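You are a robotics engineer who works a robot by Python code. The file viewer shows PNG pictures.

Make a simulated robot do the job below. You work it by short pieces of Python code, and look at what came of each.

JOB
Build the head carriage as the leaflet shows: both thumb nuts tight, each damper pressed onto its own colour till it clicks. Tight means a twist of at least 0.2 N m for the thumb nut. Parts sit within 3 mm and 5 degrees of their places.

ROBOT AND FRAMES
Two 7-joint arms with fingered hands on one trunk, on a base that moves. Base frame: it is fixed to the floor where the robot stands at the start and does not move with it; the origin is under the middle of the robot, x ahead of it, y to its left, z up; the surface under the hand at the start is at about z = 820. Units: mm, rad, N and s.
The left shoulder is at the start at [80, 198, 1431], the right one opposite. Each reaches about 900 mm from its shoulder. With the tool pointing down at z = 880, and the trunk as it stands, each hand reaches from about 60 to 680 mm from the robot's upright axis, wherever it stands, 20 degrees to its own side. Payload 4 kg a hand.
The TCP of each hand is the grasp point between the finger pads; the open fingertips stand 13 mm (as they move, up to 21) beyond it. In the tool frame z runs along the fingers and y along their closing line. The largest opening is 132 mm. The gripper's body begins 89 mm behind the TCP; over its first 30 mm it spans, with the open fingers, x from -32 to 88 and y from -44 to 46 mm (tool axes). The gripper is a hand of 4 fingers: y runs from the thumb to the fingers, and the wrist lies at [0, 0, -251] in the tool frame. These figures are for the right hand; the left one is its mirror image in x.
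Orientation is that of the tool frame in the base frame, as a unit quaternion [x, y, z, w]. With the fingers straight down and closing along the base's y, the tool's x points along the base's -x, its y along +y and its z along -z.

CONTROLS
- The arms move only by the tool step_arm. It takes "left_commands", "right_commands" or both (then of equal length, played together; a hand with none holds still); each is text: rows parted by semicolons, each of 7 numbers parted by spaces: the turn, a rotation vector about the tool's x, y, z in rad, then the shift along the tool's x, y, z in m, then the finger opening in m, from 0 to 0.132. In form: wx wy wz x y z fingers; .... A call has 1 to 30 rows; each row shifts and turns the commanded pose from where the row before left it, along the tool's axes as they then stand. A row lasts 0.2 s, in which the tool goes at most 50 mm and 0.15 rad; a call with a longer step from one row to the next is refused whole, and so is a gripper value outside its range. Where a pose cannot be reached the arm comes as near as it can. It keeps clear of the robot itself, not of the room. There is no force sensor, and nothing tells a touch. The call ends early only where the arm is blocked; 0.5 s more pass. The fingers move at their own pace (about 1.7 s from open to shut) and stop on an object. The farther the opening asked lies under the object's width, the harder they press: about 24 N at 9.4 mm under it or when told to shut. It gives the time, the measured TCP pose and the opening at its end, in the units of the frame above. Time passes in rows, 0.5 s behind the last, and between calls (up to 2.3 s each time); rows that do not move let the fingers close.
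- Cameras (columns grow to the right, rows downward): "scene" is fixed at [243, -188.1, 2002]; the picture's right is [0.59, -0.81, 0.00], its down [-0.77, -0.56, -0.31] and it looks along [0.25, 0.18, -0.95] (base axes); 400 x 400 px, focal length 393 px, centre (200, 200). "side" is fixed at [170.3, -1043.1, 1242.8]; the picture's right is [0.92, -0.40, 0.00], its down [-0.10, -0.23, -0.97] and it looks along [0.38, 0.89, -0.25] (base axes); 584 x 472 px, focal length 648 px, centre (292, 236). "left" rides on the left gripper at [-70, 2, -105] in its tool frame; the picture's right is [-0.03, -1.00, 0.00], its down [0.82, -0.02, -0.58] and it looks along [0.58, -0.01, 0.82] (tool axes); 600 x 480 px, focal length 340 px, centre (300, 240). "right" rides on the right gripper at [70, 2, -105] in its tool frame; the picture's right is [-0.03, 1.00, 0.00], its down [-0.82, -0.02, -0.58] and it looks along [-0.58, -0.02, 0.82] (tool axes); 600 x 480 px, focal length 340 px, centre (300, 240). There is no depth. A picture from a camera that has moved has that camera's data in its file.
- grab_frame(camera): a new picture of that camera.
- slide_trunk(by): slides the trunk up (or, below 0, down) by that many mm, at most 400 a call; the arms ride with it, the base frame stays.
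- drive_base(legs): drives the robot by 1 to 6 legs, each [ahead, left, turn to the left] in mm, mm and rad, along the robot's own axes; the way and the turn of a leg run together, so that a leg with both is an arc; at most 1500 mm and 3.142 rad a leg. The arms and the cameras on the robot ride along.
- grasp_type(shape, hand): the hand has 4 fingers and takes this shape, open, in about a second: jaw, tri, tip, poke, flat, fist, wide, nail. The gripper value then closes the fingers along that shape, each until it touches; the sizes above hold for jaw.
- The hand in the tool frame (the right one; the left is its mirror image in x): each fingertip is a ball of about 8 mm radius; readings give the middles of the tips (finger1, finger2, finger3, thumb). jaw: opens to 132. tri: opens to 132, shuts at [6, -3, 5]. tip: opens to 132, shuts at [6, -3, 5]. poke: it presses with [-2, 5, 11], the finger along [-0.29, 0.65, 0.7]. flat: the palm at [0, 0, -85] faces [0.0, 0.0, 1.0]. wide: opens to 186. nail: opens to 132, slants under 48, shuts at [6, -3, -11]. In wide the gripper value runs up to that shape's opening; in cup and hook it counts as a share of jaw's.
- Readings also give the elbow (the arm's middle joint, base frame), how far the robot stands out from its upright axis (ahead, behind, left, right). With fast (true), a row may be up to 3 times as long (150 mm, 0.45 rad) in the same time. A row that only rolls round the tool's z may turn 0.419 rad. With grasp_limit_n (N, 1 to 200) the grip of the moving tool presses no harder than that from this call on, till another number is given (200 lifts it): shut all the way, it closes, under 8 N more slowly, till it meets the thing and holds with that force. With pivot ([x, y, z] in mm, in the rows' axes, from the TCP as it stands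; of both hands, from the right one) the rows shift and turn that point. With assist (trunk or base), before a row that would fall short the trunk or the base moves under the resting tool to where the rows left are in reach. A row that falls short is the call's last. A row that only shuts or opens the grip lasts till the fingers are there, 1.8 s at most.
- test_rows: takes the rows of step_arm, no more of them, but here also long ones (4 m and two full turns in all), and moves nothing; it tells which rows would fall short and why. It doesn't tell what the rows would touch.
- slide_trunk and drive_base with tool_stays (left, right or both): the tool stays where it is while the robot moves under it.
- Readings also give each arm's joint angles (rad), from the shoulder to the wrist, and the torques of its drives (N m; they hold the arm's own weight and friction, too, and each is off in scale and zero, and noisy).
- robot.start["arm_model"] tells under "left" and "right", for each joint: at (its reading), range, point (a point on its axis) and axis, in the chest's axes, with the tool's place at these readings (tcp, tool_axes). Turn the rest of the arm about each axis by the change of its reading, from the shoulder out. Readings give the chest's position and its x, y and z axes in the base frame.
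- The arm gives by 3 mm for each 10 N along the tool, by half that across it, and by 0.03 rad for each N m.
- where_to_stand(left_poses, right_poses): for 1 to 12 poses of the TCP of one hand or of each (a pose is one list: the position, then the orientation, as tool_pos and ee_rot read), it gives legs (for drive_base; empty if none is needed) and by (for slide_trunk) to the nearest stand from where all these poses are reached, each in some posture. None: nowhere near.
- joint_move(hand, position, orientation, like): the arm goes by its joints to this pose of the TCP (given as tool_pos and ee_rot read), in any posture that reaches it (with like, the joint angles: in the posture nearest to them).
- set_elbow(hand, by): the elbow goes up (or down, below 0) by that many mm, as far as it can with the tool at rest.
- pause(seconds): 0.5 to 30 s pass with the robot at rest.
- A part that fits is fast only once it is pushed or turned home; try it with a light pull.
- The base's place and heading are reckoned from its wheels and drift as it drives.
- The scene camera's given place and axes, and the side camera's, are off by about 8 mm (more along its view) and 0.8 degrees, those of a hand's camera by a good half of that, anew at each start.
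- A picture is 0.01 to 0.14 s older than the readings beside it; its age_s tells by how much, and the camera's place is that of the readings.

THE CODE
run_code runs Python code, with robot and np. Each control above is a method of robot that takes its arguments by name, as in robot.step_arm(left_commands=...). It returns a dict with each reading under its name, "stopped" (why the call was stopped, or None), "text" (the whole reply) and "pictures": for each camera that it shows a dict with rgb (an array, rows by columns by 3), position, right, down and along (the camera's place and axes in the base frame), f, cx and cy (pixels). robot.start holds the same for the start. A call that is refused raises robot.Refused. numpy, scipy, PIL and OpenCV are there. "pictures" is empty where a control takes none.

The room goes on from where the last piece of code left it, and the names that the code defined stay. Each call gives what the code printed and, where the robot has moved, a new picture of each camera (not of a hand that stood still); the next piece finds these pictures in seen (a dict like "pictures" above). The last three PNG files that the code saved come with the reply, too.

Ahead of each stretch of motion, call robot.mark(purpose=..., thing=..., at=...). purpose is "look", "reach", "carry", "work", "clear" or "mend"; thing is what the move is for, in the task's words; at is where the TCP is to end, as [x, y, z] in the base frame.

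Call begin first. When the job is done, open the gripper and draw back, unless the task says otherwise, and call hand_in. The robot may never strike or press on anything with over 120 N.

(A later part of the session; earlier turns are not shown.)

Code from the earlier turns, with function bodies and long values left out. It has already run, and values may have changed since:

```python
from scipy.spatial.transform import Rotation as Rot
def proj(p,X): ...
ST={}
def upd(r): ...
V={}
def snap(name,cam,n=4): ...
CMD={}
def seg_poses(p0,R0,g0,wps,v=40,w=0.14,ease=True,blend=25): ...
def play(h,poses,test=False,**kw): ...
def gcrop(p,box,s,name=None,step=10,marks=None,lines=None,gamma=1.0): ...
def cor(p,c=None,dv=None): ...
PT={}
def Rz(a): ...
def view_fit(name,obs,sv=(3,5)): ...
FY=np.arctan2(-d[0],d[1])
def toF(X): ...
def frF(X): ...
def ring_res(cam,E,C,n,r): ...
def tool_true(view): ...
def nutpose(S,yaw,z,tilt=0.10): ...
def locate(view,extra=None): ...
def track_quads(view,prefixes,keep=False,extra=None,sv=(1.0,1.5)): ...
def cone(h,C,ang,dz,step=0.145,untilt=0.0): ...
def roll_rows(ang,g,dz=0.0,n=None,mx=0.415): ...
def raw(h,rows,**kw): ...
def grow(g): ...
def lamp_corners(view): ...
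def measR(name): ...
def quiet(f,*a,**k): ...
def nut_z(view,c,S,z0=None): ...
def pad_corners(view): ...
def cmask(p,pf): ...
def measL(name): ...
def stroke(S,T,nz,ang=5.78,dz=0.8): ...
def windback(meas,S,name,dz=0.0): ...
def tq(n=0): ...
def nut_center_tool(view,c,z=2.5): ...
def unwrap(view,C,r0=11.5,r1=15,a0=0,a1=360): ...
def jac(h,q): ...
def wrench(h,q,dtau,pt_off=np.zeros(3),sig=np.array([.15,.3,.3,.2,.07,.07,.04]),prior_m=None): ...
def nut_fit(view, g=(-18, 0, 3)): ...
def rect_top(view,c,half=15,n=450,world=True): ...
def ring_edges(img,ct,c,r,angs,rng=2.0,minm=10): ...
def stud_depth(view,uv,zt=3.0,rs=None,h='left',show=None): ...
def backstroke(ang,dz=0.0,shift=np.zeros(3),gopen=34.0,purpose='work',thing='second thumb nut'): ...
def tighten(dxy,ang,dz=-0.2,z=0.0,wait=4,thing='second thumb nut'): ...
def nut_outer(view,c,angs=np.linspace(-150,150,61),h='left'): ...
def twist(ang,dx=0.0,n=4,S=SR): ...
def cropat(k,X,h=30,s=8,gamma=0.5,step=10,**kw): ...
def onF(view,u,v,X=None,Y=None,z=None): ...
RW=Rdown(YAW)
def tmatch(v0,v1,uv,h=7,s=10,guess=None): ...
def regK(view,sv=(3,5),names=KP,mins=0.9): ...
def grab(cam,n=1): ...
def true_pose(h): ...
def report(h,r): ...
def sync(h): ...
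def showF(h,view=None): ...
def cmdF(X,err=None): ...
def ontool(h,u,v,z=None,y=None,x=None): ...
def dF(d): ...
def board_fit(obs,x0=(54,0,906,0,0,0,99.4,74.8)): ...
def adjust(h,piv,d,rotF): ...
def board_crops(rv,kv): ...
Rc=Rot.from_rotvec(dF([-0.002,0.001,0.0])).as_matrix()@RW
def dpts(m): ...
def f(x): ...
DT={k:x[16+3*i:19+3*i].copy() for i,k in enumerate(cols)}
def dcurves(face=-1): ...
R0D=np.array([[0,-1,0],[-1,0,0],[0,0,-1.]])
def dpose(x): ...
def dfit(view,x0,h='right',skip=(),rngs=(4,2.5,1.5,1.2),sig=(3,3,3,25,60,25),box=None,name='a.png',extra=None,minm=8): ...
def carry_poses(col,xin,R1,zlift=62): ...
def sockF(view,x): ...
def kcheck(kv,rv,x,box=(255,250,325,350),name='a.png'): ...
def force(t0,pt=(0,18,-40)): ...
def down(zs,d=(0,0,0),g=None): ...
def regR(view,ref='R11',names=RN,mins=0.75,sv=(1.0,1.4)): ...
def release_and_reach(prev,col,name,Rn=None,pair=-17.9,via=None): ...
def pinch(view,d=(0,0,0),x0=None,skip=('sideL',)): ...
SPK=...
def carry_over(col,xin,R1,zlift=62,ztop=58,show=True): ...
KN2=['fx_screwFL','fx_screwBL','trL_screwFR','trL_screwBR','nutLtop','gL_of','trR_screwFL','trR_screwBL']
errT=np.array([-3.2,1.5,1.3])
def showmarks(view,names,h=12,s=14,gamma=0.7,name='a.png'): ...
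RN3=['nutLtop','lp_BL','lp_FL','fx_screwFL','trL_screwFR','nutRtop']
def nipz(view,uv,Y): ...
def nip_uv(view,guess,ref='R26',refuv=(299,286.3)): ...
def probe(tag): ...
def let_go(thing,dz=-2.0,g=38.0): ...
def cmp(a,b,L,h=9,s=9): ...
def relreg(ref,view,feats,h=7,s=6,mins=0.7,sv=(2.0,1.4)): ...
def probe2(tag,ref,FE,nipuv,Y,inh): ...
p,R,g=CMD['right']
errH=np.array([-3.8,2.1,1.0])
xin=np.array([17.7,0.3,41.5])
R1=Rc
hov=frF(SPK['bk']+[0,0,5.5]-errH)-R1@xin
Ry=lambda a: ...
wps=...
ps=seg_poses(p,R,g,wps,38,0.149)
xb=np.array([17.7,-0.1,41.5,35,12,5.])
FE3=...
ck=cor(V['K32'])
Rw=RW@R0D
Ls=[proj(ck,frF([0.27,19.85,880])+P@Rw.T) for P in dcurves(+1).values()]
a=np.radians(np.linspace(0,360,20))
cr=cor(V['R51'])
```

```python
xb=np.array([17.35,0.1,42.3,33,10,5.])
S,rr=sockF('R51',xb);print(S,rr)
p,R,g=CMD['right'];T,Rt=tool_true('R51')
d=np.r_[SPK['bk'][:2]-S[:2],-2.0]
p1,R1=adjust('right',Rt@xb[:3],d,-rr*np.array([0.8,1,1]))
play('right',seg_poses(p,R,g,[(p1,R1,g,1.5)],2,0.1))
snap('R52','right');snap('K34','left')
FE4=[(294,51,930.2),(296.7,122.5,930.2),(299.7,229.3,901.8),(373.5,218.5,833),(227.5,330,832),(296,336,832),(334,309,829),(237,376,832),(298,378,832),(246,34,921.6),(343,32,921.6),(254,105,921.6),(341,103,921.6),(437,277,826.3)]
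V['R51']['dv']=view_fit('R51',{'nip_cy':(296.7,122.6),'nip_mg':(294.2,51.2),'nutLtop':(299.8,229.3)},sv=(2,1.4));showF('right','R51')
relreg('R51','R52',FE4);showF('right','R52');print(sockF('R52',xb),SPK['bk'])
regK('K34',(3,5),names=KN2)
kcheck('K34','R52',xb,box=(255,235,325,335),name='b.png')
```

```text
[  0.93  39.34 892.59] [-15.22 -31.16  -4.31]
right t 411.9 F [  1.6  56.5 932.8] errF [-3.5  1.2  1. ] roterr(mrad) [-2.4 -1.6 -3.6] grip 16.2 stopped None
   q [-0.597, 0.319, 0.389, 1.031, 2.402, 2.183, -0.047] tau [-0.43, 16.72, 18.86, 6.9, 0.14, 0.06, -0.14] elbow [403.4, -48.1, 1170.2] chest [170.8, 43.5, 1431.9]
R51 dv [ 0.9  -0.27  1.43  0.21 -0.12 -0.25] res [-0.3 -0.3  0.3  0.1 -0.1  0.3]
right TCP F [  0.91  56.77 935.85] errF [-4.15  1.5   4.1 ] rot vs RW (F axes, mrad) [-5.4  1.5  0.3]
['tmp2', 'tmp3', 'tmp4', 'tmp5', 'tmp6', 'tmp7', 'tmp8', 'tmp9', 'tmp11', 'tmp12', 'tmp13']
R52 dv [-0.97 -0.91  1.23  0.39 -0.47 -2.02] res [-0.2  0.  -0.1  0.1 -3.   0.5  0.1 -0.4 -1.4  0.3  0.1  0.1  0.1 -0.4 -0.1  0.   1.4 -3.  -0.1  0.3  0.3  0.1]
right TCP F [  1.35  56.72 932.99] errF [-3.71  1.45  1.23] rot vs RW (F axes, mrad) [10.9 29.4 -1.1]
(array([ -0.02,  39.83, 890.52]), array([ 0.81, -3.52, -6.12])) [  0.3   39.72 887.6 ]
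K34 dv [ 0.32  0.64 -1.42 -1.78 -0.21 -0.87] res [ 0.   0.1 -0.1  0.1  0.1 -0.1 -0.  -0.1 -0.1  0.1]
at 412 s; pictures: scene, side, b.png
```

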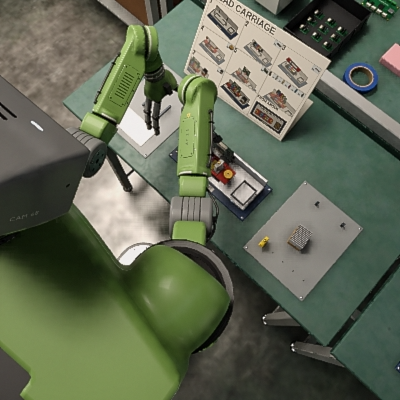

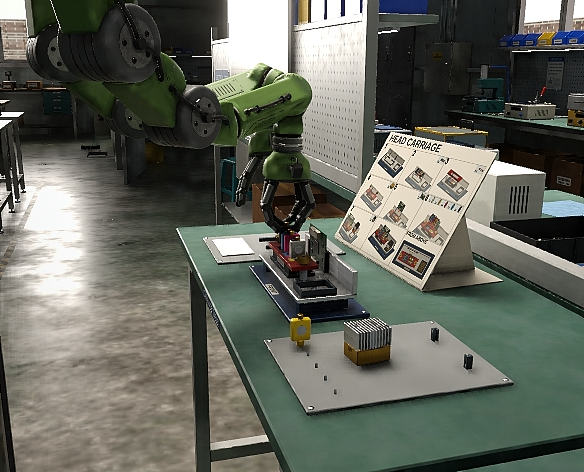

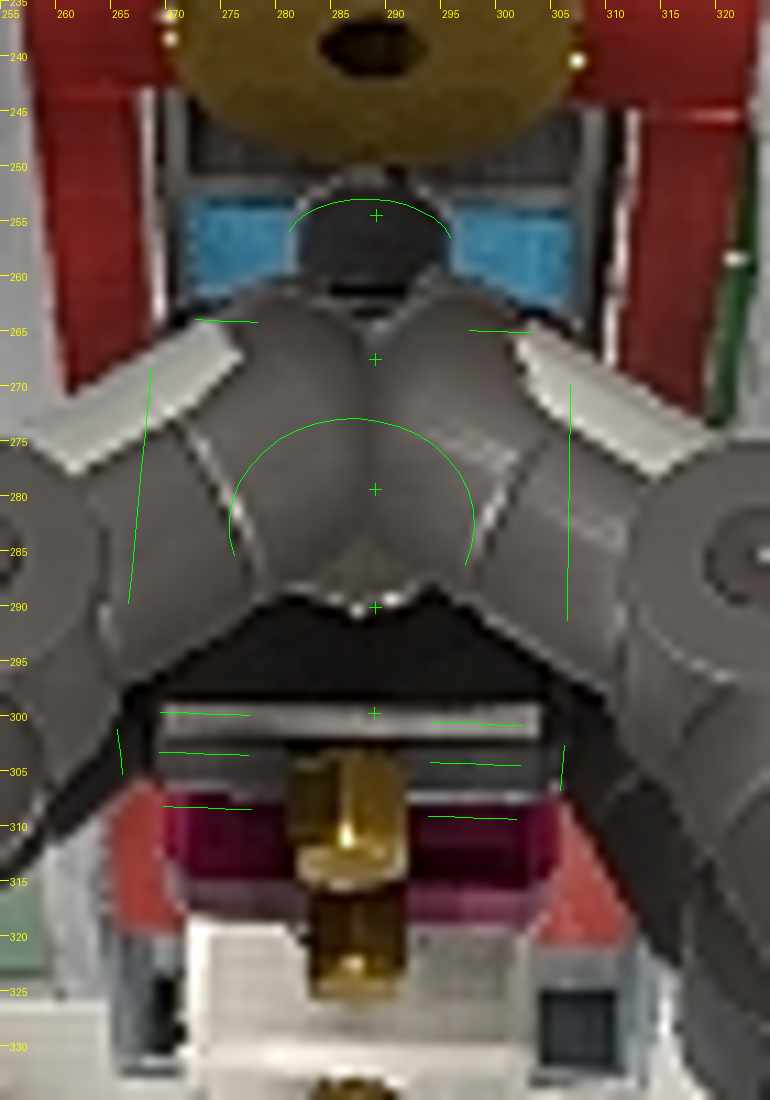

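```python
tb=np.array(ST['right_joint torques'])
robot.mark(purpose='work',thing='black damper',at=[float(x) for x in frF([1.4,56.6,922.5])])
down([1.5,3.8,5.9],d=(0.1,-0.2,0))
snap('R53','right');snap('K35','left');F=force(tb)
relreg('R52','R53',[(u,v,z) for (u,v),z in [(proj(cor(V['R52']),frF(onF('R51',a,b,z=z))),z) for a,b,z in FE4]]);showF('right','R53');print(sockF('R53',xb))
cmp('R52','R53',[('nip',(299.5,197)),('disc',(298,152.5)),('tl',(264,178)),('tr',(334,177))],8,5)
regK('K35',(3,5),names=KN2)
kcheck('K35','R53',xb,box=(255,235,325,335),name='b.png')
```

```text
right t 413.0 F [  1.1  56.4 926.9] errF [-4.1  1.3  1. ] roterr(mrad) [-2.5 -4.4 -3.6] grip 15.7 stopped None
   q [-0.597, 0.321, 0.377, 1.028, 2.414, 2.161, -0.035] tau [-0.65, 16.98, 18.09, 7.18, 0.31, 0.02, -0.15] elbow [402.8, -53.4, 1167.3] chest [170.7, 43.6, 1431.9]
force on the world (F axes) [ 0.2  0.9 -0.8] moments [0.04 0.01 0.01]
['tmp2', 'tmp3', 'tmp4', 'tmp5', 'tmp6', 'tmp7', 'tmp8', 'tmp9', 'tmp10', 'tmp11', 'tmp12', 'tmp13']
R53 dv [-1.3   0.42  1.04  1.38 -0.65 -0.44] res [ 0.1 -0.2 -0.1  0.1 -0.8  3.6 -0.1 -0.1  0.4 -0.4 -0.1  0.2 -0.  -0.  -0.1  0.6  0.4  0.1  0.2 -0.2 -0.3 -1.1  0.   0.2]
right TCP F [  1.22  56.22 927.82] errF [-3.93  1.15  1.97] rot vs RW (F axes, mrad) [ 9.9 27.2 -0. ]
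(array([ -0.03,  39.29, 885.37]), array([-0.12, -5.76, -5.08]))
nip [-0.23 -0.32] 0.96 | disc [1.61 0.17] 0.42 | tl [-0.25 -0.01] 1.0 | tr [-0.23 -0.25] 0.99 | 
K35 dv [ 0.36  0.62 -1.44 -1.95 -0.28 -0.83] res [-0.   0.1 -0.1  0.1  0.1 -0.1  0.  -0.1 -0.1  0.1]
at 413 s; pictures: scene, right, side, b.png
```

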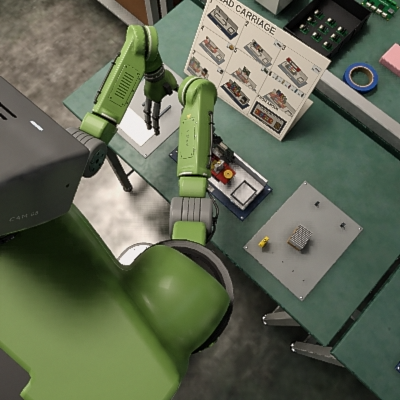

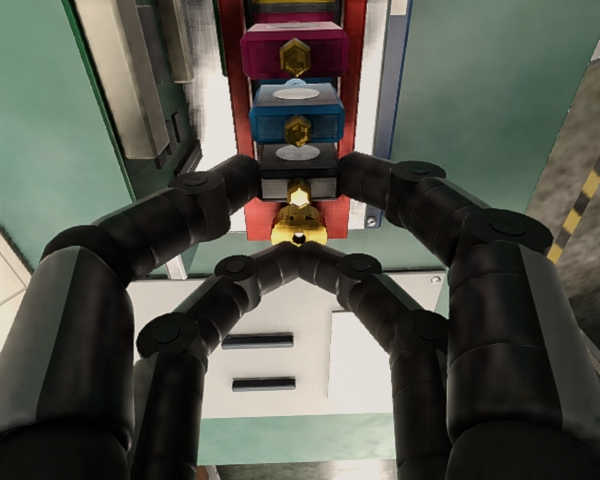

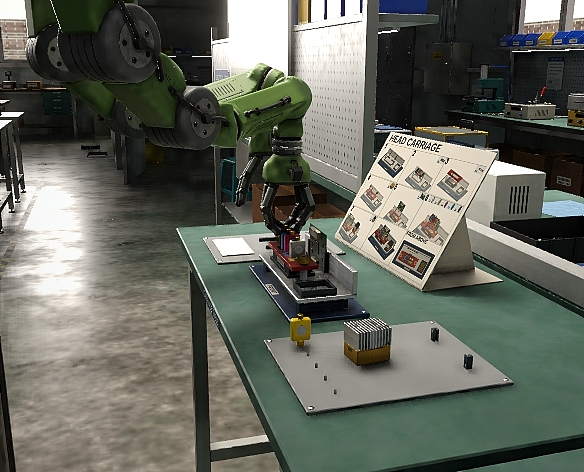

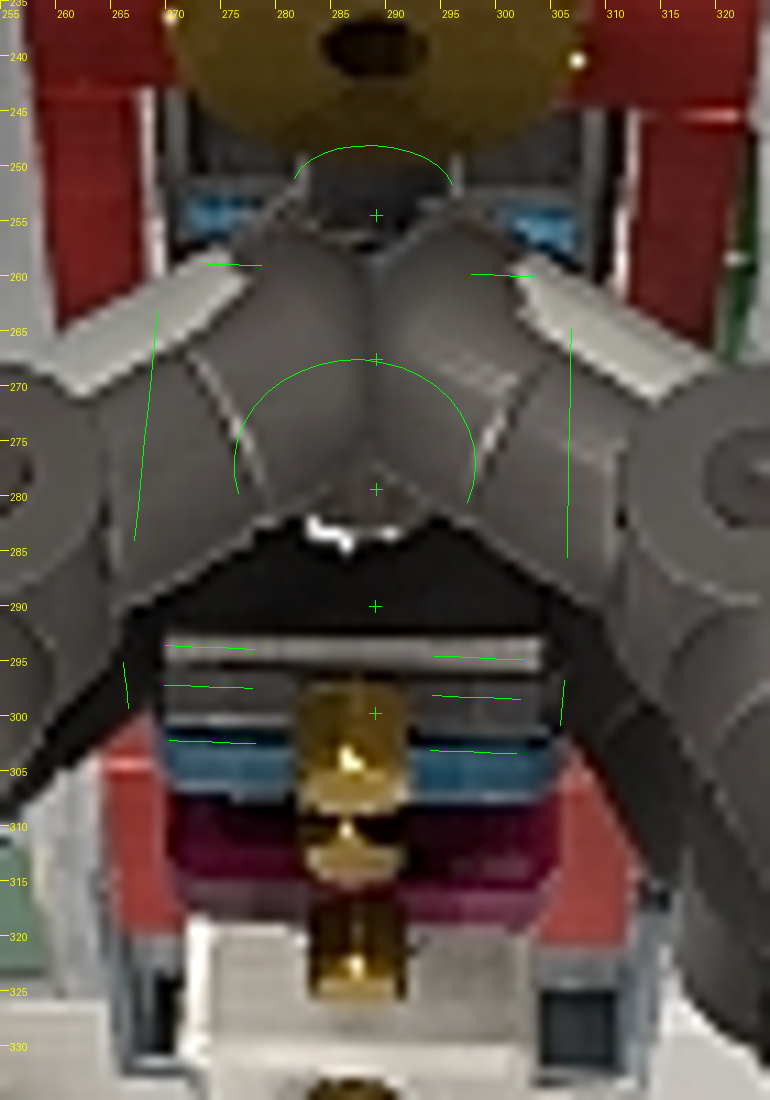

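```python
print(CMD['right'][0][2])
FE5=[(float(u),float(v),z) for (u,v),z in [(proj(cor(V['R53']),frF(onF('R51',a,b,z=z))),z) for a,b,z in FE4]]
FE5=[f for i,f in enumerate(FE5) if i not in (2,4)]
down([2.5,5.5,8.5,11.3,12.5,12.5])
probe2('R54','R53',FE5,(299.3,196.7),39.72,('R53',(299.3,196.7)));print(ST['right_fingertips'])
snap('K36','left');regK('K36',(3,5),names=KN2)
ck=cor(V['K36']);Ls=[proj(ck,frF([0.3,39.72,880])+P@(RW@R0D).T) for P in dcurves(+1).values()]
gcrop(V['K36'],(255,235,325,335),11,'b.png',step=5,lines=Ls,marks=proj(ck,np.array([frF([0.3,39.72,930.2]),PT['nip_cy'],PT['nip_mg']])),gamma=0.8)
gcrop(V['R54'],(200,20,400,260),5,'a.png',gamma=0.7,marks=proj(cor(V['R54']),np.array([frF([0.3,39.72,930.2])]+[PT[k] for k in('nip_cy','nip_mg','nutLtop')])))
```

```text
925.8503856547343
right t 414.3 F [  1.6  56.1 920.2] errF [-3.5  1.   6.8] roterr(mrad) [-4.2 -8.6 -5.1] grip 16.2 stopped None
   q [-0.599, 0.34, 0.353, 1.011, 2.431, 2.126, -0.014] tau [0.24, 10.57, 10.67, 3.25, 0.0, -0.58, -0.19] elbow [408.6, -50.3, 1169.0] chest [167.9, 41.7, 1433.3]
cmd 913.35 tcp 922.30 nipple z 931.12 (ref 933.50) F [  3.    1.3 -16.8] in hand [1.24 1.82] TCP F [  1.6  57.2 922.3]
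[[17.8, 21.4, 4.7], [-18.0, 5.4, 3.5], [-18.1, -4.5, 4.3], [17.7, -17.9, 4.8]]
K36 dv [-0.56  0.26 -1.41 -0.77 -0.63  0.86] res [-0.3 -0.1  0.  -0.1  0.1  0.1  0.   0.  -0.   0.1]
at 414 s; pictures: scene, right, side, b.png, a.png
```

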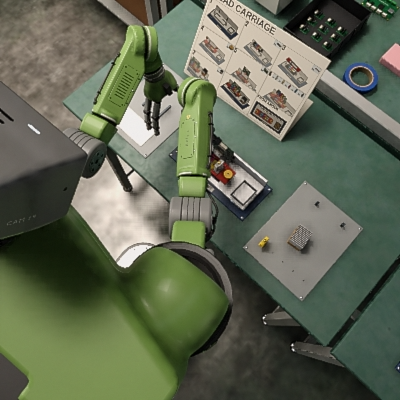

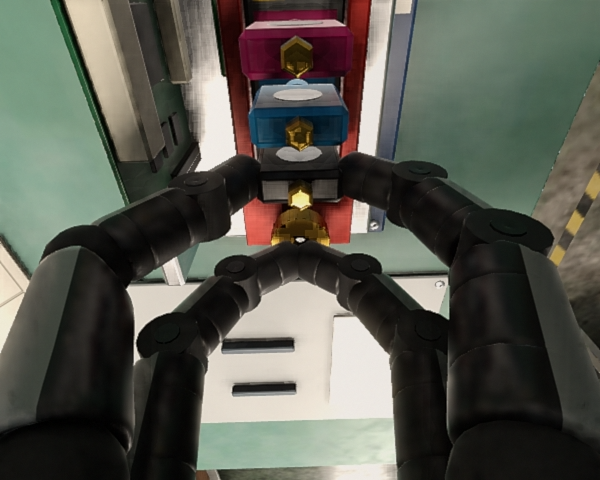

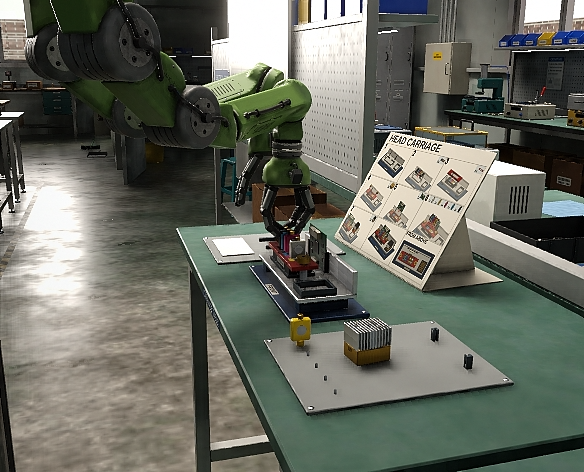

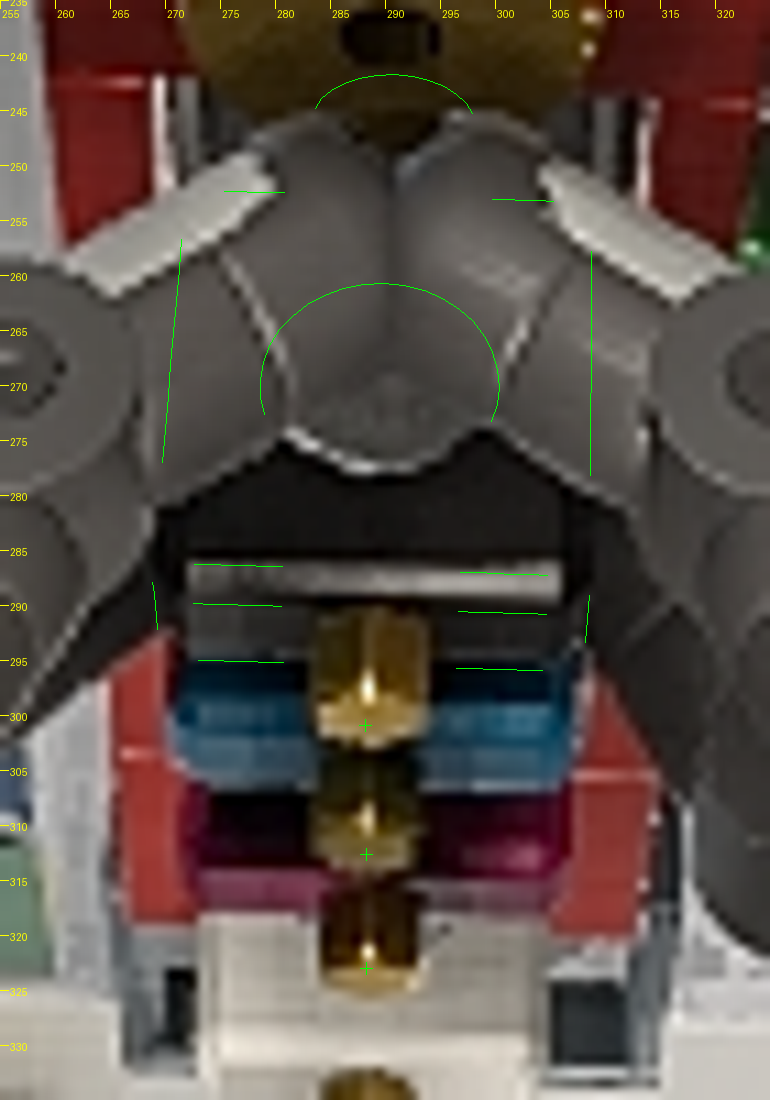

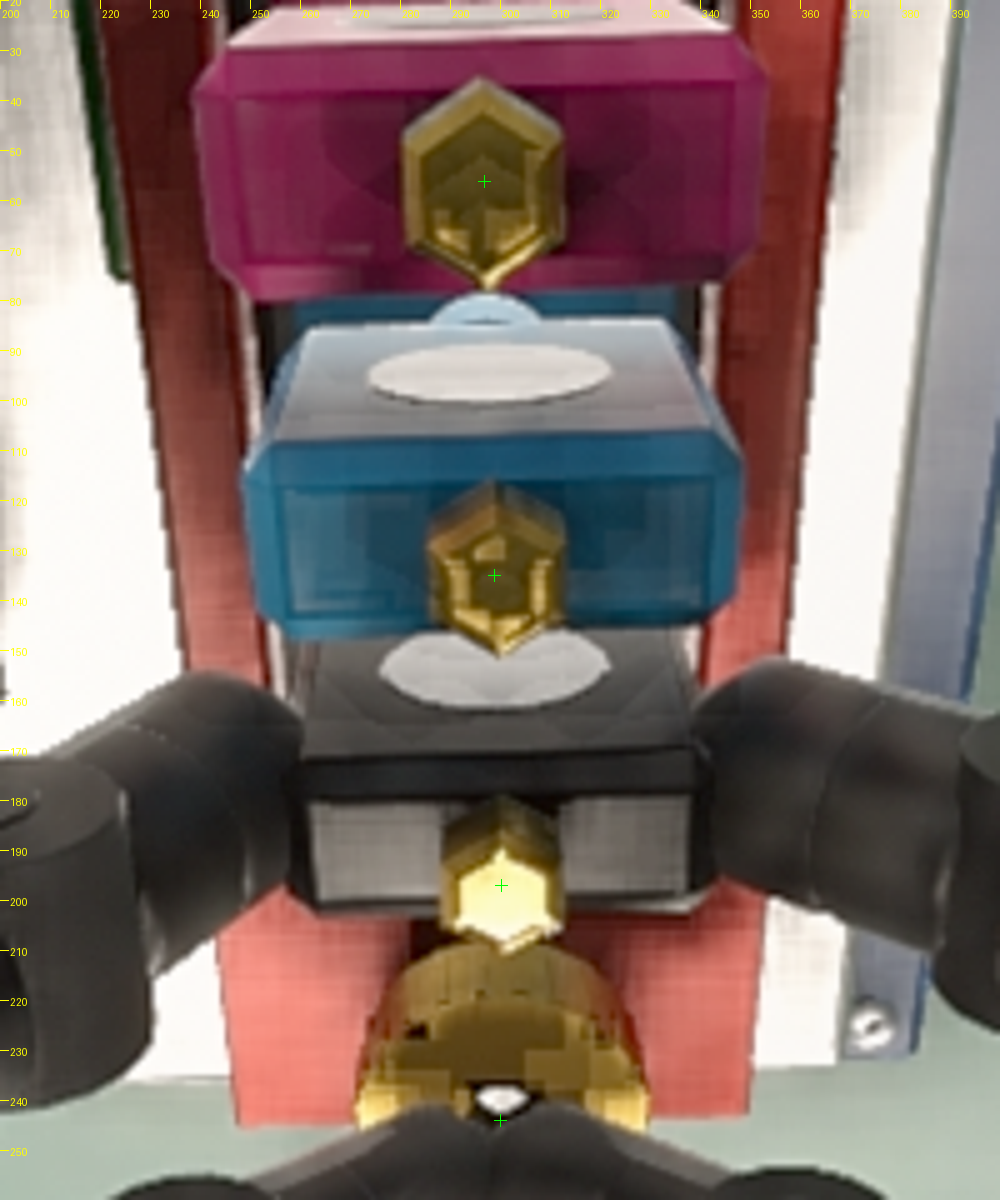

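```python
down([-3,-6,-7.8,-8.4,-8.4,-8.4])
probe2('R55','R53',FE5,(299.3,196.7),39.72,('R53',(299.3,196.7)))
snap('K37','left');LK2=[('bk',(288.5,297)),('bkedge',(274,288)),('mg',(288.5,321)),('wh',(288,338)),('clamp',(313,305))]
cmp('K36','K37',LK2,4,4)
```

```text
right t 415.6 F [  2.1  56.8 922.7] errF [-3.1  1.7  0.9] roterr(mrad) [-2.5 -4.4 -3.6] grip 16.1 stopped None
   q [-0.597, 0.325, 0.365, 1.025, 2.424, 2.143, -0.024] tau [0.71, 15.97, 17.89, 7.18, -0.24, 0.0, -0.17] elbow [403.5, -52.8, 1167.7] chest [172.6, 42.6, 1432.9]
cmd 921.75 tcp 923.54 nipple z 930.83 (ref 933.50) F [ 0.3 -2.6  0.3] in hand [0.32 0.87] TCP F [  1.3  56.8 923.5]
bk [-1.12  0.97] 0.87 | bkedge [-1.21  1.14] 0.84 | mg [-1.    0.99] 0.96 | wh [-1.01  1.05] 0.87 | Traceback (most recent call last):
  File "code206", line 4, in <module>
    cmp('K36','K37',LK2,4,4)
    ~~~^^^^^^^^^^^^^^^^^^^^^
  File "code181", line 9, in cmp
    print(nm,(np.array(u1)-np.array(u0)).round(2),round(float(sc),2),end=' | ')
              ~~~~~~~~~~~~^~~~~~~~~~~~~
TypeError: unsupported operand type(s) for -: 'NoneType' and 'float'
at 416 s; pictures: scene, side
```

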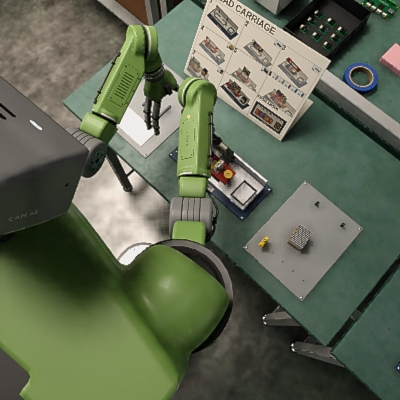

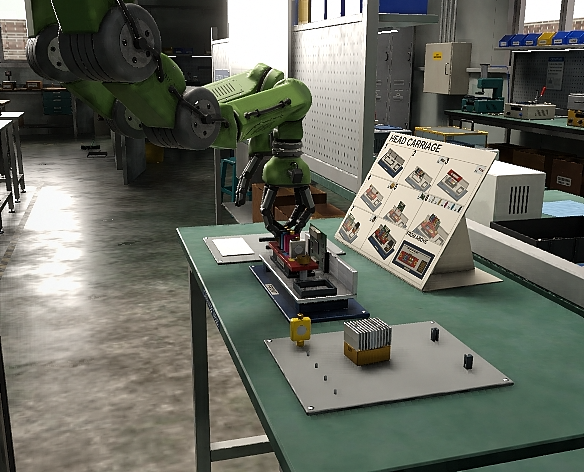

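```python
down([-1.0,-1.8,-1.8,-1.8])
probe2('R56','R53',FE5,(299.3,196.7),39.72,('R53',(299.3,196.7)))
snap('K38','left');LK2=LK2[:4]
cmp('K36','K38',LK2,4,4)
```

```text
right t 416.5 F [  1.9  56.7 923. ] errF [-3.3  1.7 -0.6] roterr(mrad) [-1.2 -5.9 -5.2] grip 16.0 stopped None
   q [-0.597, 0.321, 0.368, 1.028, 2.424, 2.145, -0.024] tau [0.46, 17.3, 19.22, 7.45, -0.03, 0.51, -0.24] elbow [402.9, -50.3, 1165.7] chest [173.1, 42.4, 1432.9]
cmd 923.55 tcp 923.84 nipple z 930.93 (ref 933.50) F [-1.4 -3.7  4.6] in hand [-0.23  0.59] TCP F [  1.1  56.8 923.8]
bk [-1.78  0.74] 0.67 | bkedge [-1.62  1.01] 0.85 | mg [-1.2  0.9] 0.93 | wh [-1.18  1.14] 0.86 |
at 417 s; pictures: scene, side
```

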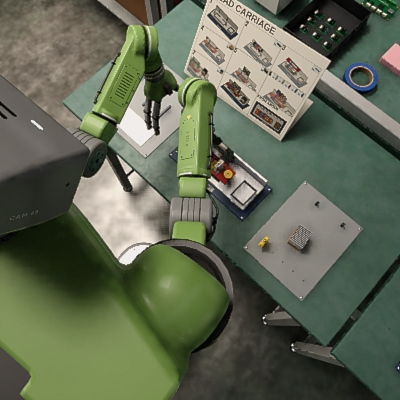

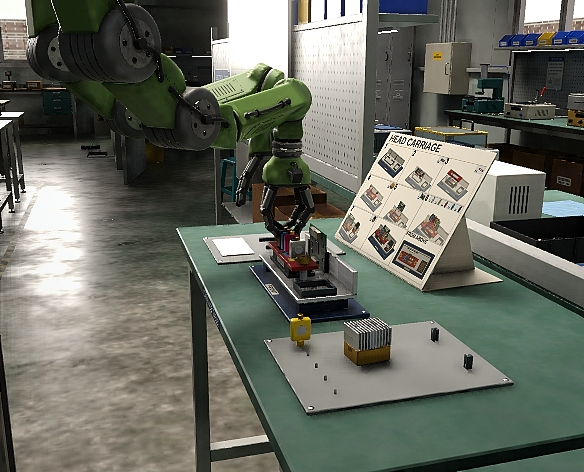

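```python
let_go('black damper',dz=-2.0,g=36.0)
p,R,g=CMD['right'];Rn=Rc
tt=frF([DT['ye'][0]-0.3,-289.8,869.3])-Rn@np.array([-19.4,0,0]);tg=tt-dF(errT)
ps=seg_poses(p,R,g,[(p+[0,0,22],R,36.0,14),(p+[0,0,38]+dF([-4,-14,0]),Rn,38.0,24),(p+dF([-25,-170,36]),Rn,42.0,40),(tg+[0,0,48]+dF([5,20,0]),Rn,42.0,40),(tg+[0,0,25],Rn,42.0,16),(tg,Rn,40.0,10)],40,0.14)
print(len(ps))
robot.mark(purpose='reach',thing='yellow damper',at=[float(x) for x in tt])
play('right',ps)
snap('R57','right');snap('K39','left');showF('right','R57');print(ST['right_fingertips'])
tb=np.array(ST['right_joint torques'])
x0=dfit('R57',[-19.4,0.3,43,0,0,0],name='a.png')
regK('K39',(3,5),names=KN2)
ck=cor(V['K39']);Ls=[proj(ck,frF([0.3,39.72,880])+P@(RW@R0D).T) for P in dcurves(+1).values()]
gcrop(V['K39'],(255,235,325,345),10,'b.png',step=5,lines=Ls,marks=proj(ck,np.array([frF([0.3,39.72,930.2]),PT['nip_cy'],PT['nip_mg'],PT['nip_wh']])),gamma=0.7)
```

```text
right t 418.2 F [  2.1  56.3 922.6] errF [-3.   1.2  1. ] roterr(mrad) [-2.6 -4.4 -5.1] grip 36.7 stopped None
   q [-0.597, 0.326, 0.365, 1.023, 2.424, 2.143, -0.024] tau [0.05, 17.47, 18.41, 7.18, 0.15, 0.21, -0.19] elbow [403.2, -50.9, 1166.8] chest [170.8, 44.1, 1432.9]
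17
right t 422.6 F [ -71.5 -310.3  869.9] errF [-4.1  0.4  1.9] roterr(mrad) [-0.8  1.8  0.7] grip 39.7 stopped None
   q [0.241, -0.438, 0.597, 1.531, 2.429, 2.086, -0.833] tau [-0.7, 5.51, 14.49, 6.66, 0.11, 0.09, -0.11] elbow [240.3, -152.7, 1120.5] chest [170.7, 40.9, 1433.0]
right TCP F [ -71.18 -308.31  868.52] errF [-3.76  2.39  0.48] rot vs RW (F axes, mrad) [-1.1  1.9  2.1]
[[17.3, 28.6, 5.3], [-18.4, 29.6, 5.5], [-17.6, -28.2, 6.3], [18.4, -27.6, 5.2]]
R57 socket [-19.66  -0.82  42.88] rot [ 2.2  5.8 -1. ] sd [0.2 0.1 0.3 4.4 4.1 6.8] top [-19.92  -0.73  -0.65] {'botL': -0.2, 'botR': 0.2, 'sideL': 0.1, 'sideR': 0.1, 'ftL': 0.4, 'ftR': 0.2, 'tnL': -1.0, 'tnR': -0.2, 'tfL': 0.2, 'tfR': 0.0, 'topL': -0.1, 'topR': 0.1, 'disc': 0.0, 'sock': 0.1}
K39 dv [ 0.29  0.65 -1.73 -1.56 -1.17 -0.45] res [ 0.  -0.   0.  -0.  -0.   0.  -0.  -0.1  0.   0.1]
at 423 s; pictures: scene, right, side, a.png, b.png
```

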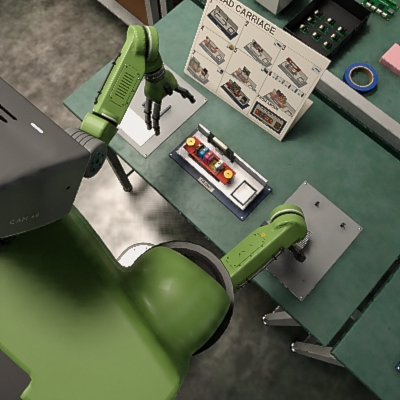

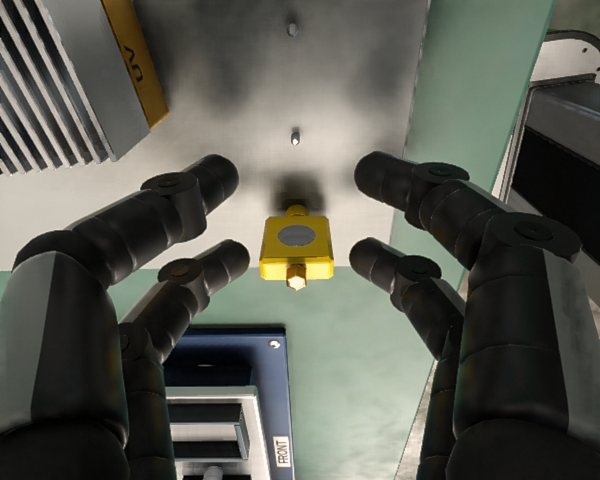

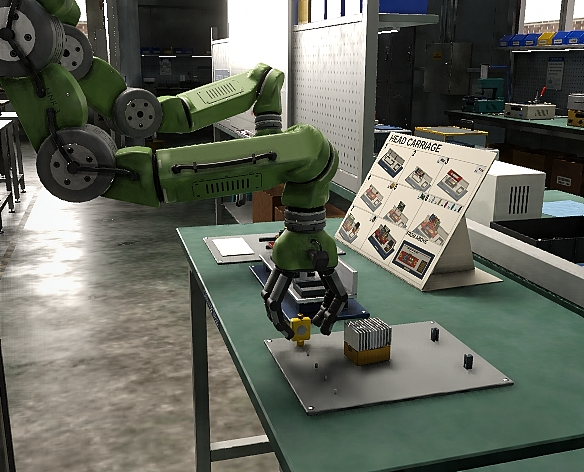

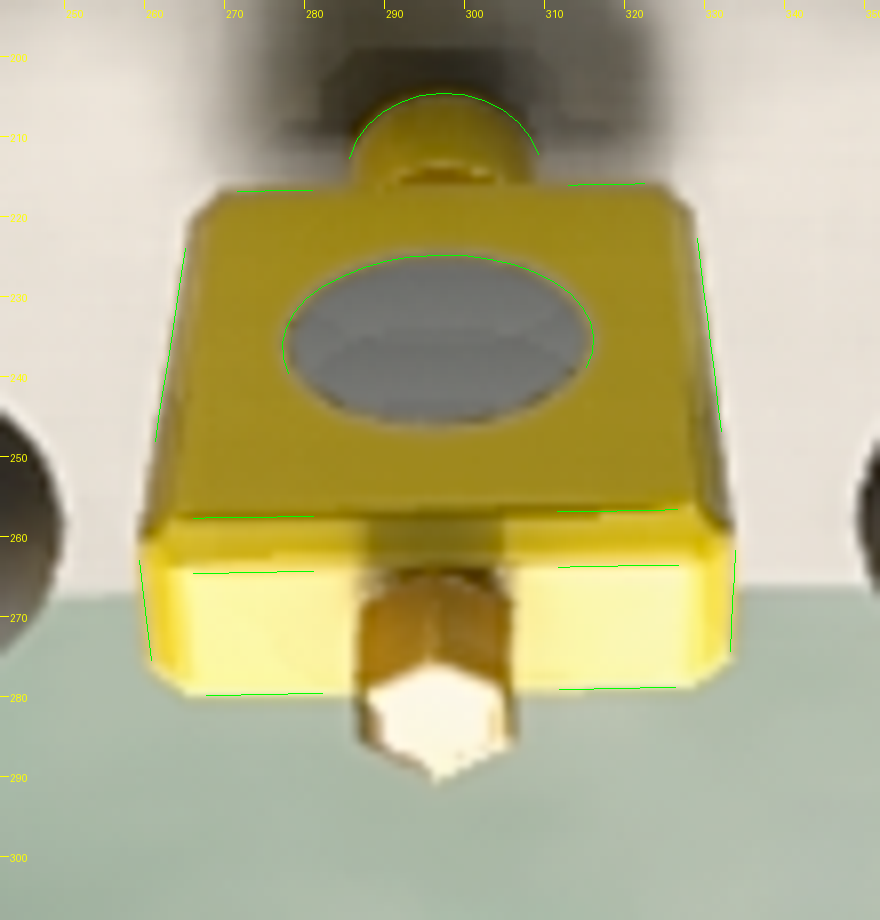

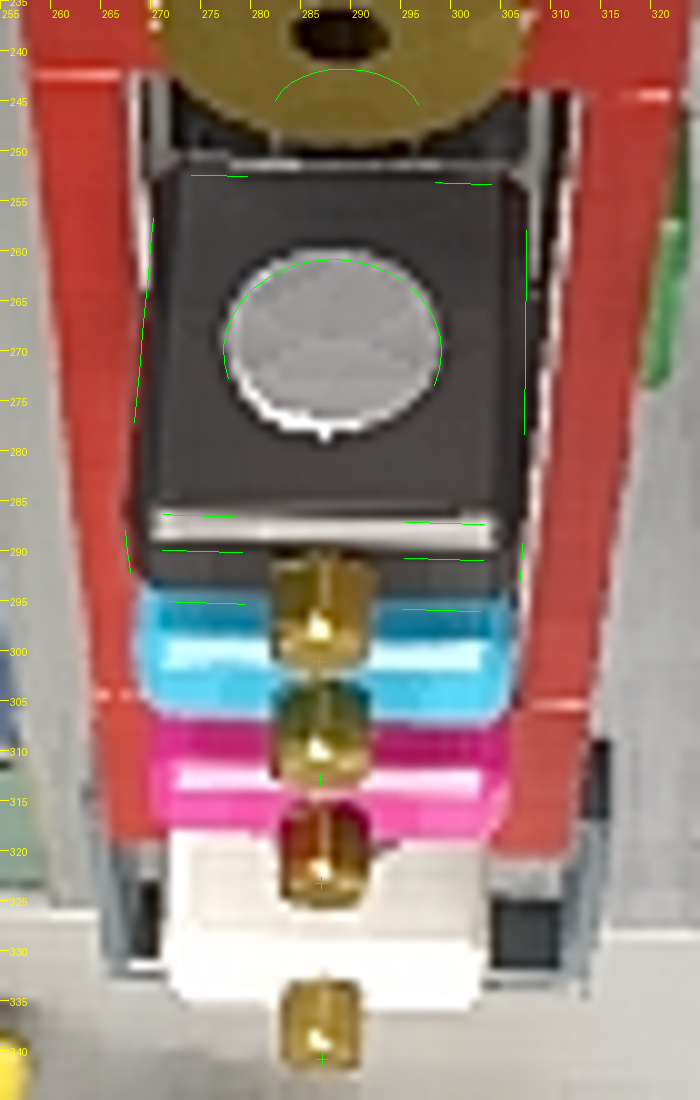

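```python
p,R,g=CMD['right'];p1=p+dF([0.9,0,0])
play('right',[(p1,R,36.0),(p1,R,0.0),(p1,R,0.0),(p1,R,0.0),(p1,R,0.0),(p1,R,0.0),(p1,R,0.0)])
r=upd(robot.pause(seconds=0.5))
snap('R58','right');showF('right','R58');print(ST['right_fingertips']);force(tb)
xy=dfit('R58',[-19.6,0,41.8,0,0,0],name='a.png')
```

```text
right t 429.0 F [ -69.5 -309.5  870.1] errF [-3.   1.2  2.1] roterr(mrad) [-0.8  1.8  0.7] grip 6.7 stopped None
   q [0.239, -0.435, 0.599, 1.529, 2.428, 2.087, -0.833] tau [-0.05, 5.15, 14.98, 6.98, 0.0, 0.12, -0.13] elbow [240.3, -152.7, 1120.5] chest [170.7, 40.9, 1433.0]
right TCP F [ -70.82 -308.96  870.07] errF [-4.3   1.74  2.03] rot vs RW (F axes, mrad) [-1.8  1.1  1.9]
[[17.0, 6.7, 3.5], [-17.8, 22.5, 5.2], [-18.2, -17.5, 4.3], [18.2, -2.7, 4.2]]
force on the world (F axes) [-0.6 -1.1  0.1] moments [ 0.27 -0.04  0.06]
R58 socket [-19.88   0.55  43.27] rot [34.6 16.7  1.3] sd [0.3 0.2 0.6 5.9 5.3 8.1] top [-20.61   2.06  -0.23] {'botL': -0.1, 'botR': 0.2, 'sideL': -0.4, 'sideR': 0.0, 'ftL': 0.4, 'ftR': 0.2, 'tnL': -0.8, 'tnR': -0.3, 'tfL': 0.4, 'tfR': 0.4, 'topL': -0.4, 'topR': 1.3, 'disc': 0.5, 'sock': 0.1}
at 430 s; pictures: scene, right, side, a.png
```

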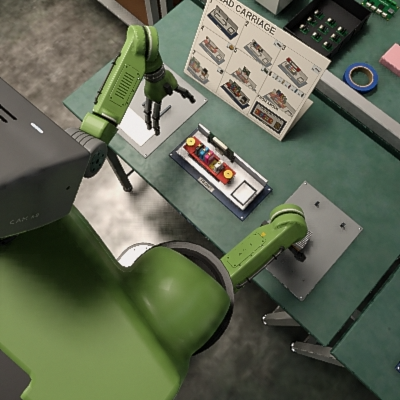

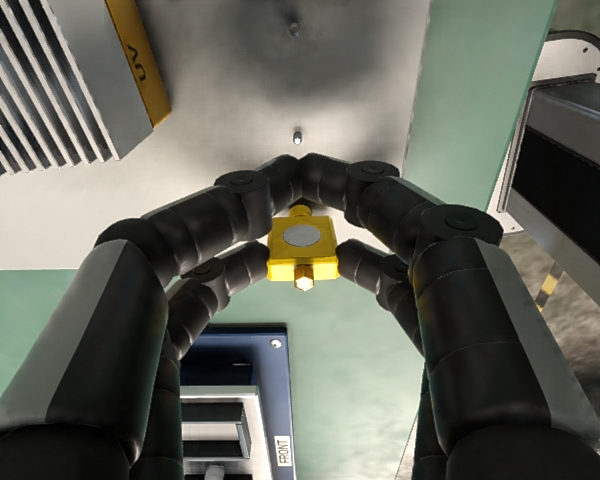

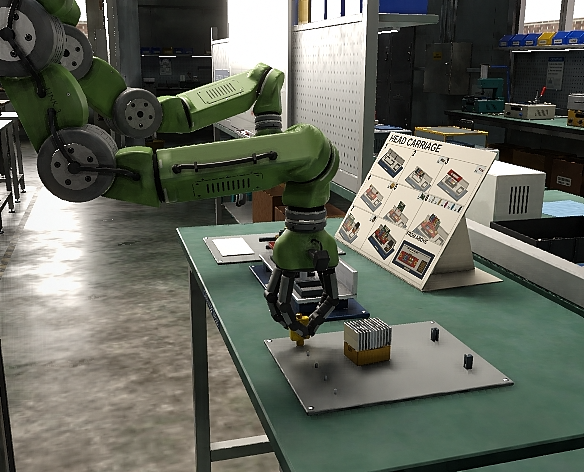

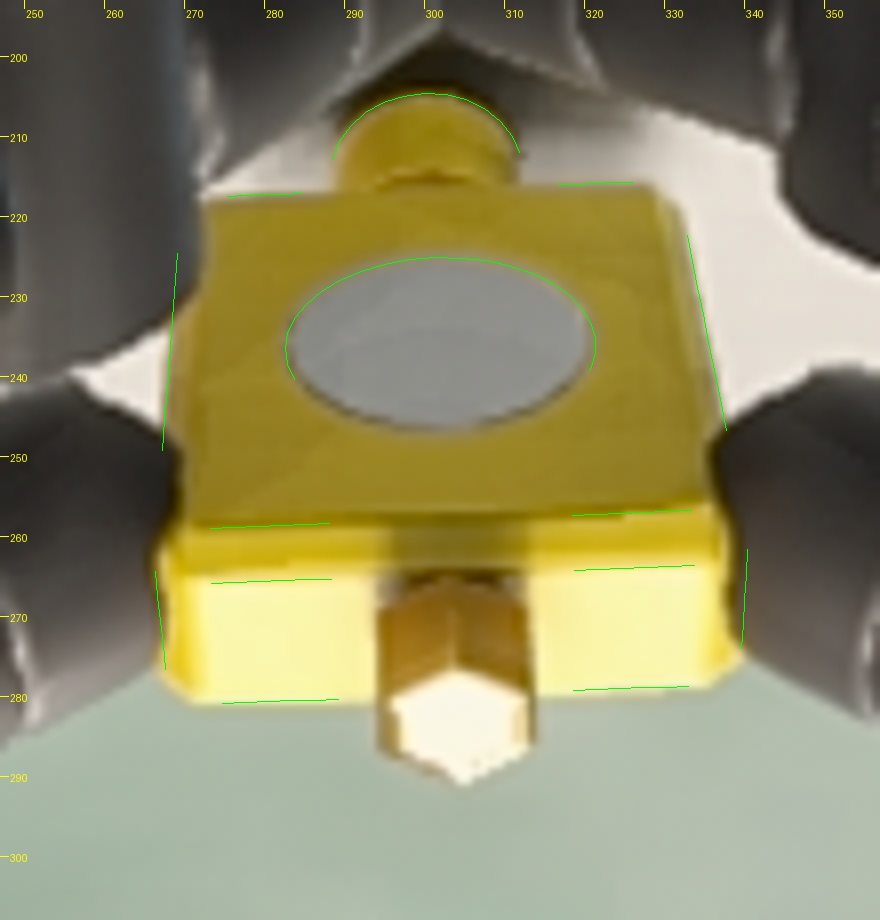

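```python
p,R,g=CMD['right'];errH=np.array([-3.8,1.9,1.1])
xin=xy[:3].copy()
R1=Rot.from_rotvec(dF([12,28,0])/1000).as_matrix()@Rc
print('damper rot then',1000*Rot.from_matrix(Rz(-FY)@R1@dpose(xy)[1]).as_rotvec())
hov=frF(SPK['ye']+[0,0,5.0]-errH)-R1@xin
wps=[(p+[0,0,16],R,g,9),(p+[0,0,62]+dF([0,4,0]),R,g,24),(hov+dF([-10,-80,47]),R1,g,38),(hov+dF([0,0,50]),R1,g,24),(hov+[0,0,38],R1,g,10),(hov+[0,0,12],R1,g,14),(hov,R1,g,8)]
ps=seg_poses(p,R,g,wps,38,0.14);print(len(ps))
for q in ps: print('socket',(toF(q[0]+q[1]@xin)+errH).round(1))
```

```text
damper rot then [-6.73 -5.58 -1.2 ]
19
socket [ -70.9 -289.   828.7]
socket [ -70.9 -288.9  837.1]
socket [ -70.9 -288.   852.4]
socket [ -70.5 -285.1  874. ]
socket [ -65.5 -268.6  890.9]
socket [ -55.1 -237.   901.3]
socket [ -43.9 -203.3  910.7]
socket [ -32.8 -169.5  920.1]
socket [ -21.6 -135.7  929.6]
socket [ -12.2 -104.1  937.3]
socket [ -7.1 -78.3 940.4]
socket [ -4.2 -55.3 941.3]
socket [ -1.5 -33.2 941.7]
socket [  0.  -21.3 937.5]
socket [  0.2 -19.9 927.1]
socket [  0.2 -19.9 914.1]
socket [  0.2 -19.9 902.9]
socket [  0.2 -19.9 895.2]
socket [  0.2 -19.9 892.6]
at 430 s; pictures: none, as the robot has not moved
```

```python
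robot.mark(purpose='carry',thing='yellow damper',at=[float(x) for x in hov+dF(errH)])
play('right',ps)
snap('R59','right');snap('K40','left');showF('right','R59');print(ST['right_fingertips'])
tb=np.array(ST['right_joint torques'])
try: regR('R59',ref='R24',names=RN3);showF('right','R59')
except Exception as e: print('fail',e)
print(sockF('R59',xy),SPK['ye'])
gcrop(V['R59'],(220,130,380,350),5,'a.png',gamma=0.8,marks=proj(cor(V['R59']),np.array([frF([0.3,39.72,930.2])]+[PT[k] for k in('nip_cy','nip_mg','nip_wh','nutLtop','nutRtop')])))
regK('K40',(3,5),names=KN2)
kcheck('K40','R59',xy,box=(255,270,325,370),name='b.png')
```

```text
right t 434.1 F [  2.7 -40.4 935.3] errF [-3.1  1.8  0.8] roterr(mrad) [-2.1 -4.2 -0.8] grip 6.7 stopped None
   q [-0.431, 0.07, 0.522, 1.236, 2.297, 2.335, -0.311] tau [-0.69, 13.27, 17.87, 7.02, 0.1, 0.0, -0.17] elbow [369.8, -101.8, 1144.0] chest [171.2, 42.9, 1432.8]
right TCP F [  1.57 -39.85 936.26] errF [-4.21  2.28  1.73] rot vs RW (F axes, mrad) [ 9.6 24.8  0.4]
[[17.0, 6.7, 3.5], [-17.8, 22.5, 5.2], [-18.2, -17.5, 4.3], [18.2, -2.7, 4.2]]
['fx_screwFL']
R59 dv [ 0.6  -0.38 -0.5  -0.36 -0.24 -0.22] res [-0.1 -0.1]
right TCP F [  2.26 -40.18 935.73] errF [-3.53  1.95  1.2 ] rot vs RW (F axes, mrad) [ 9.2 24.5  0.1]
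(array([  0.64, -19.91, 892.68]), array([ -7.49, -10.08,  -1.13])) [  0.18 -19.92 887.6 ]
K40 dv [-0.05  0.59 -1.08 -0.26 -0.56 -0.58] res [-0.1 -0.1 -0.2  0.   0.1 -0.   0.   0.   0.1  0.1  0.1  0. ]
at 435 s; pictures: scene, right, side, a.png, b.png
```

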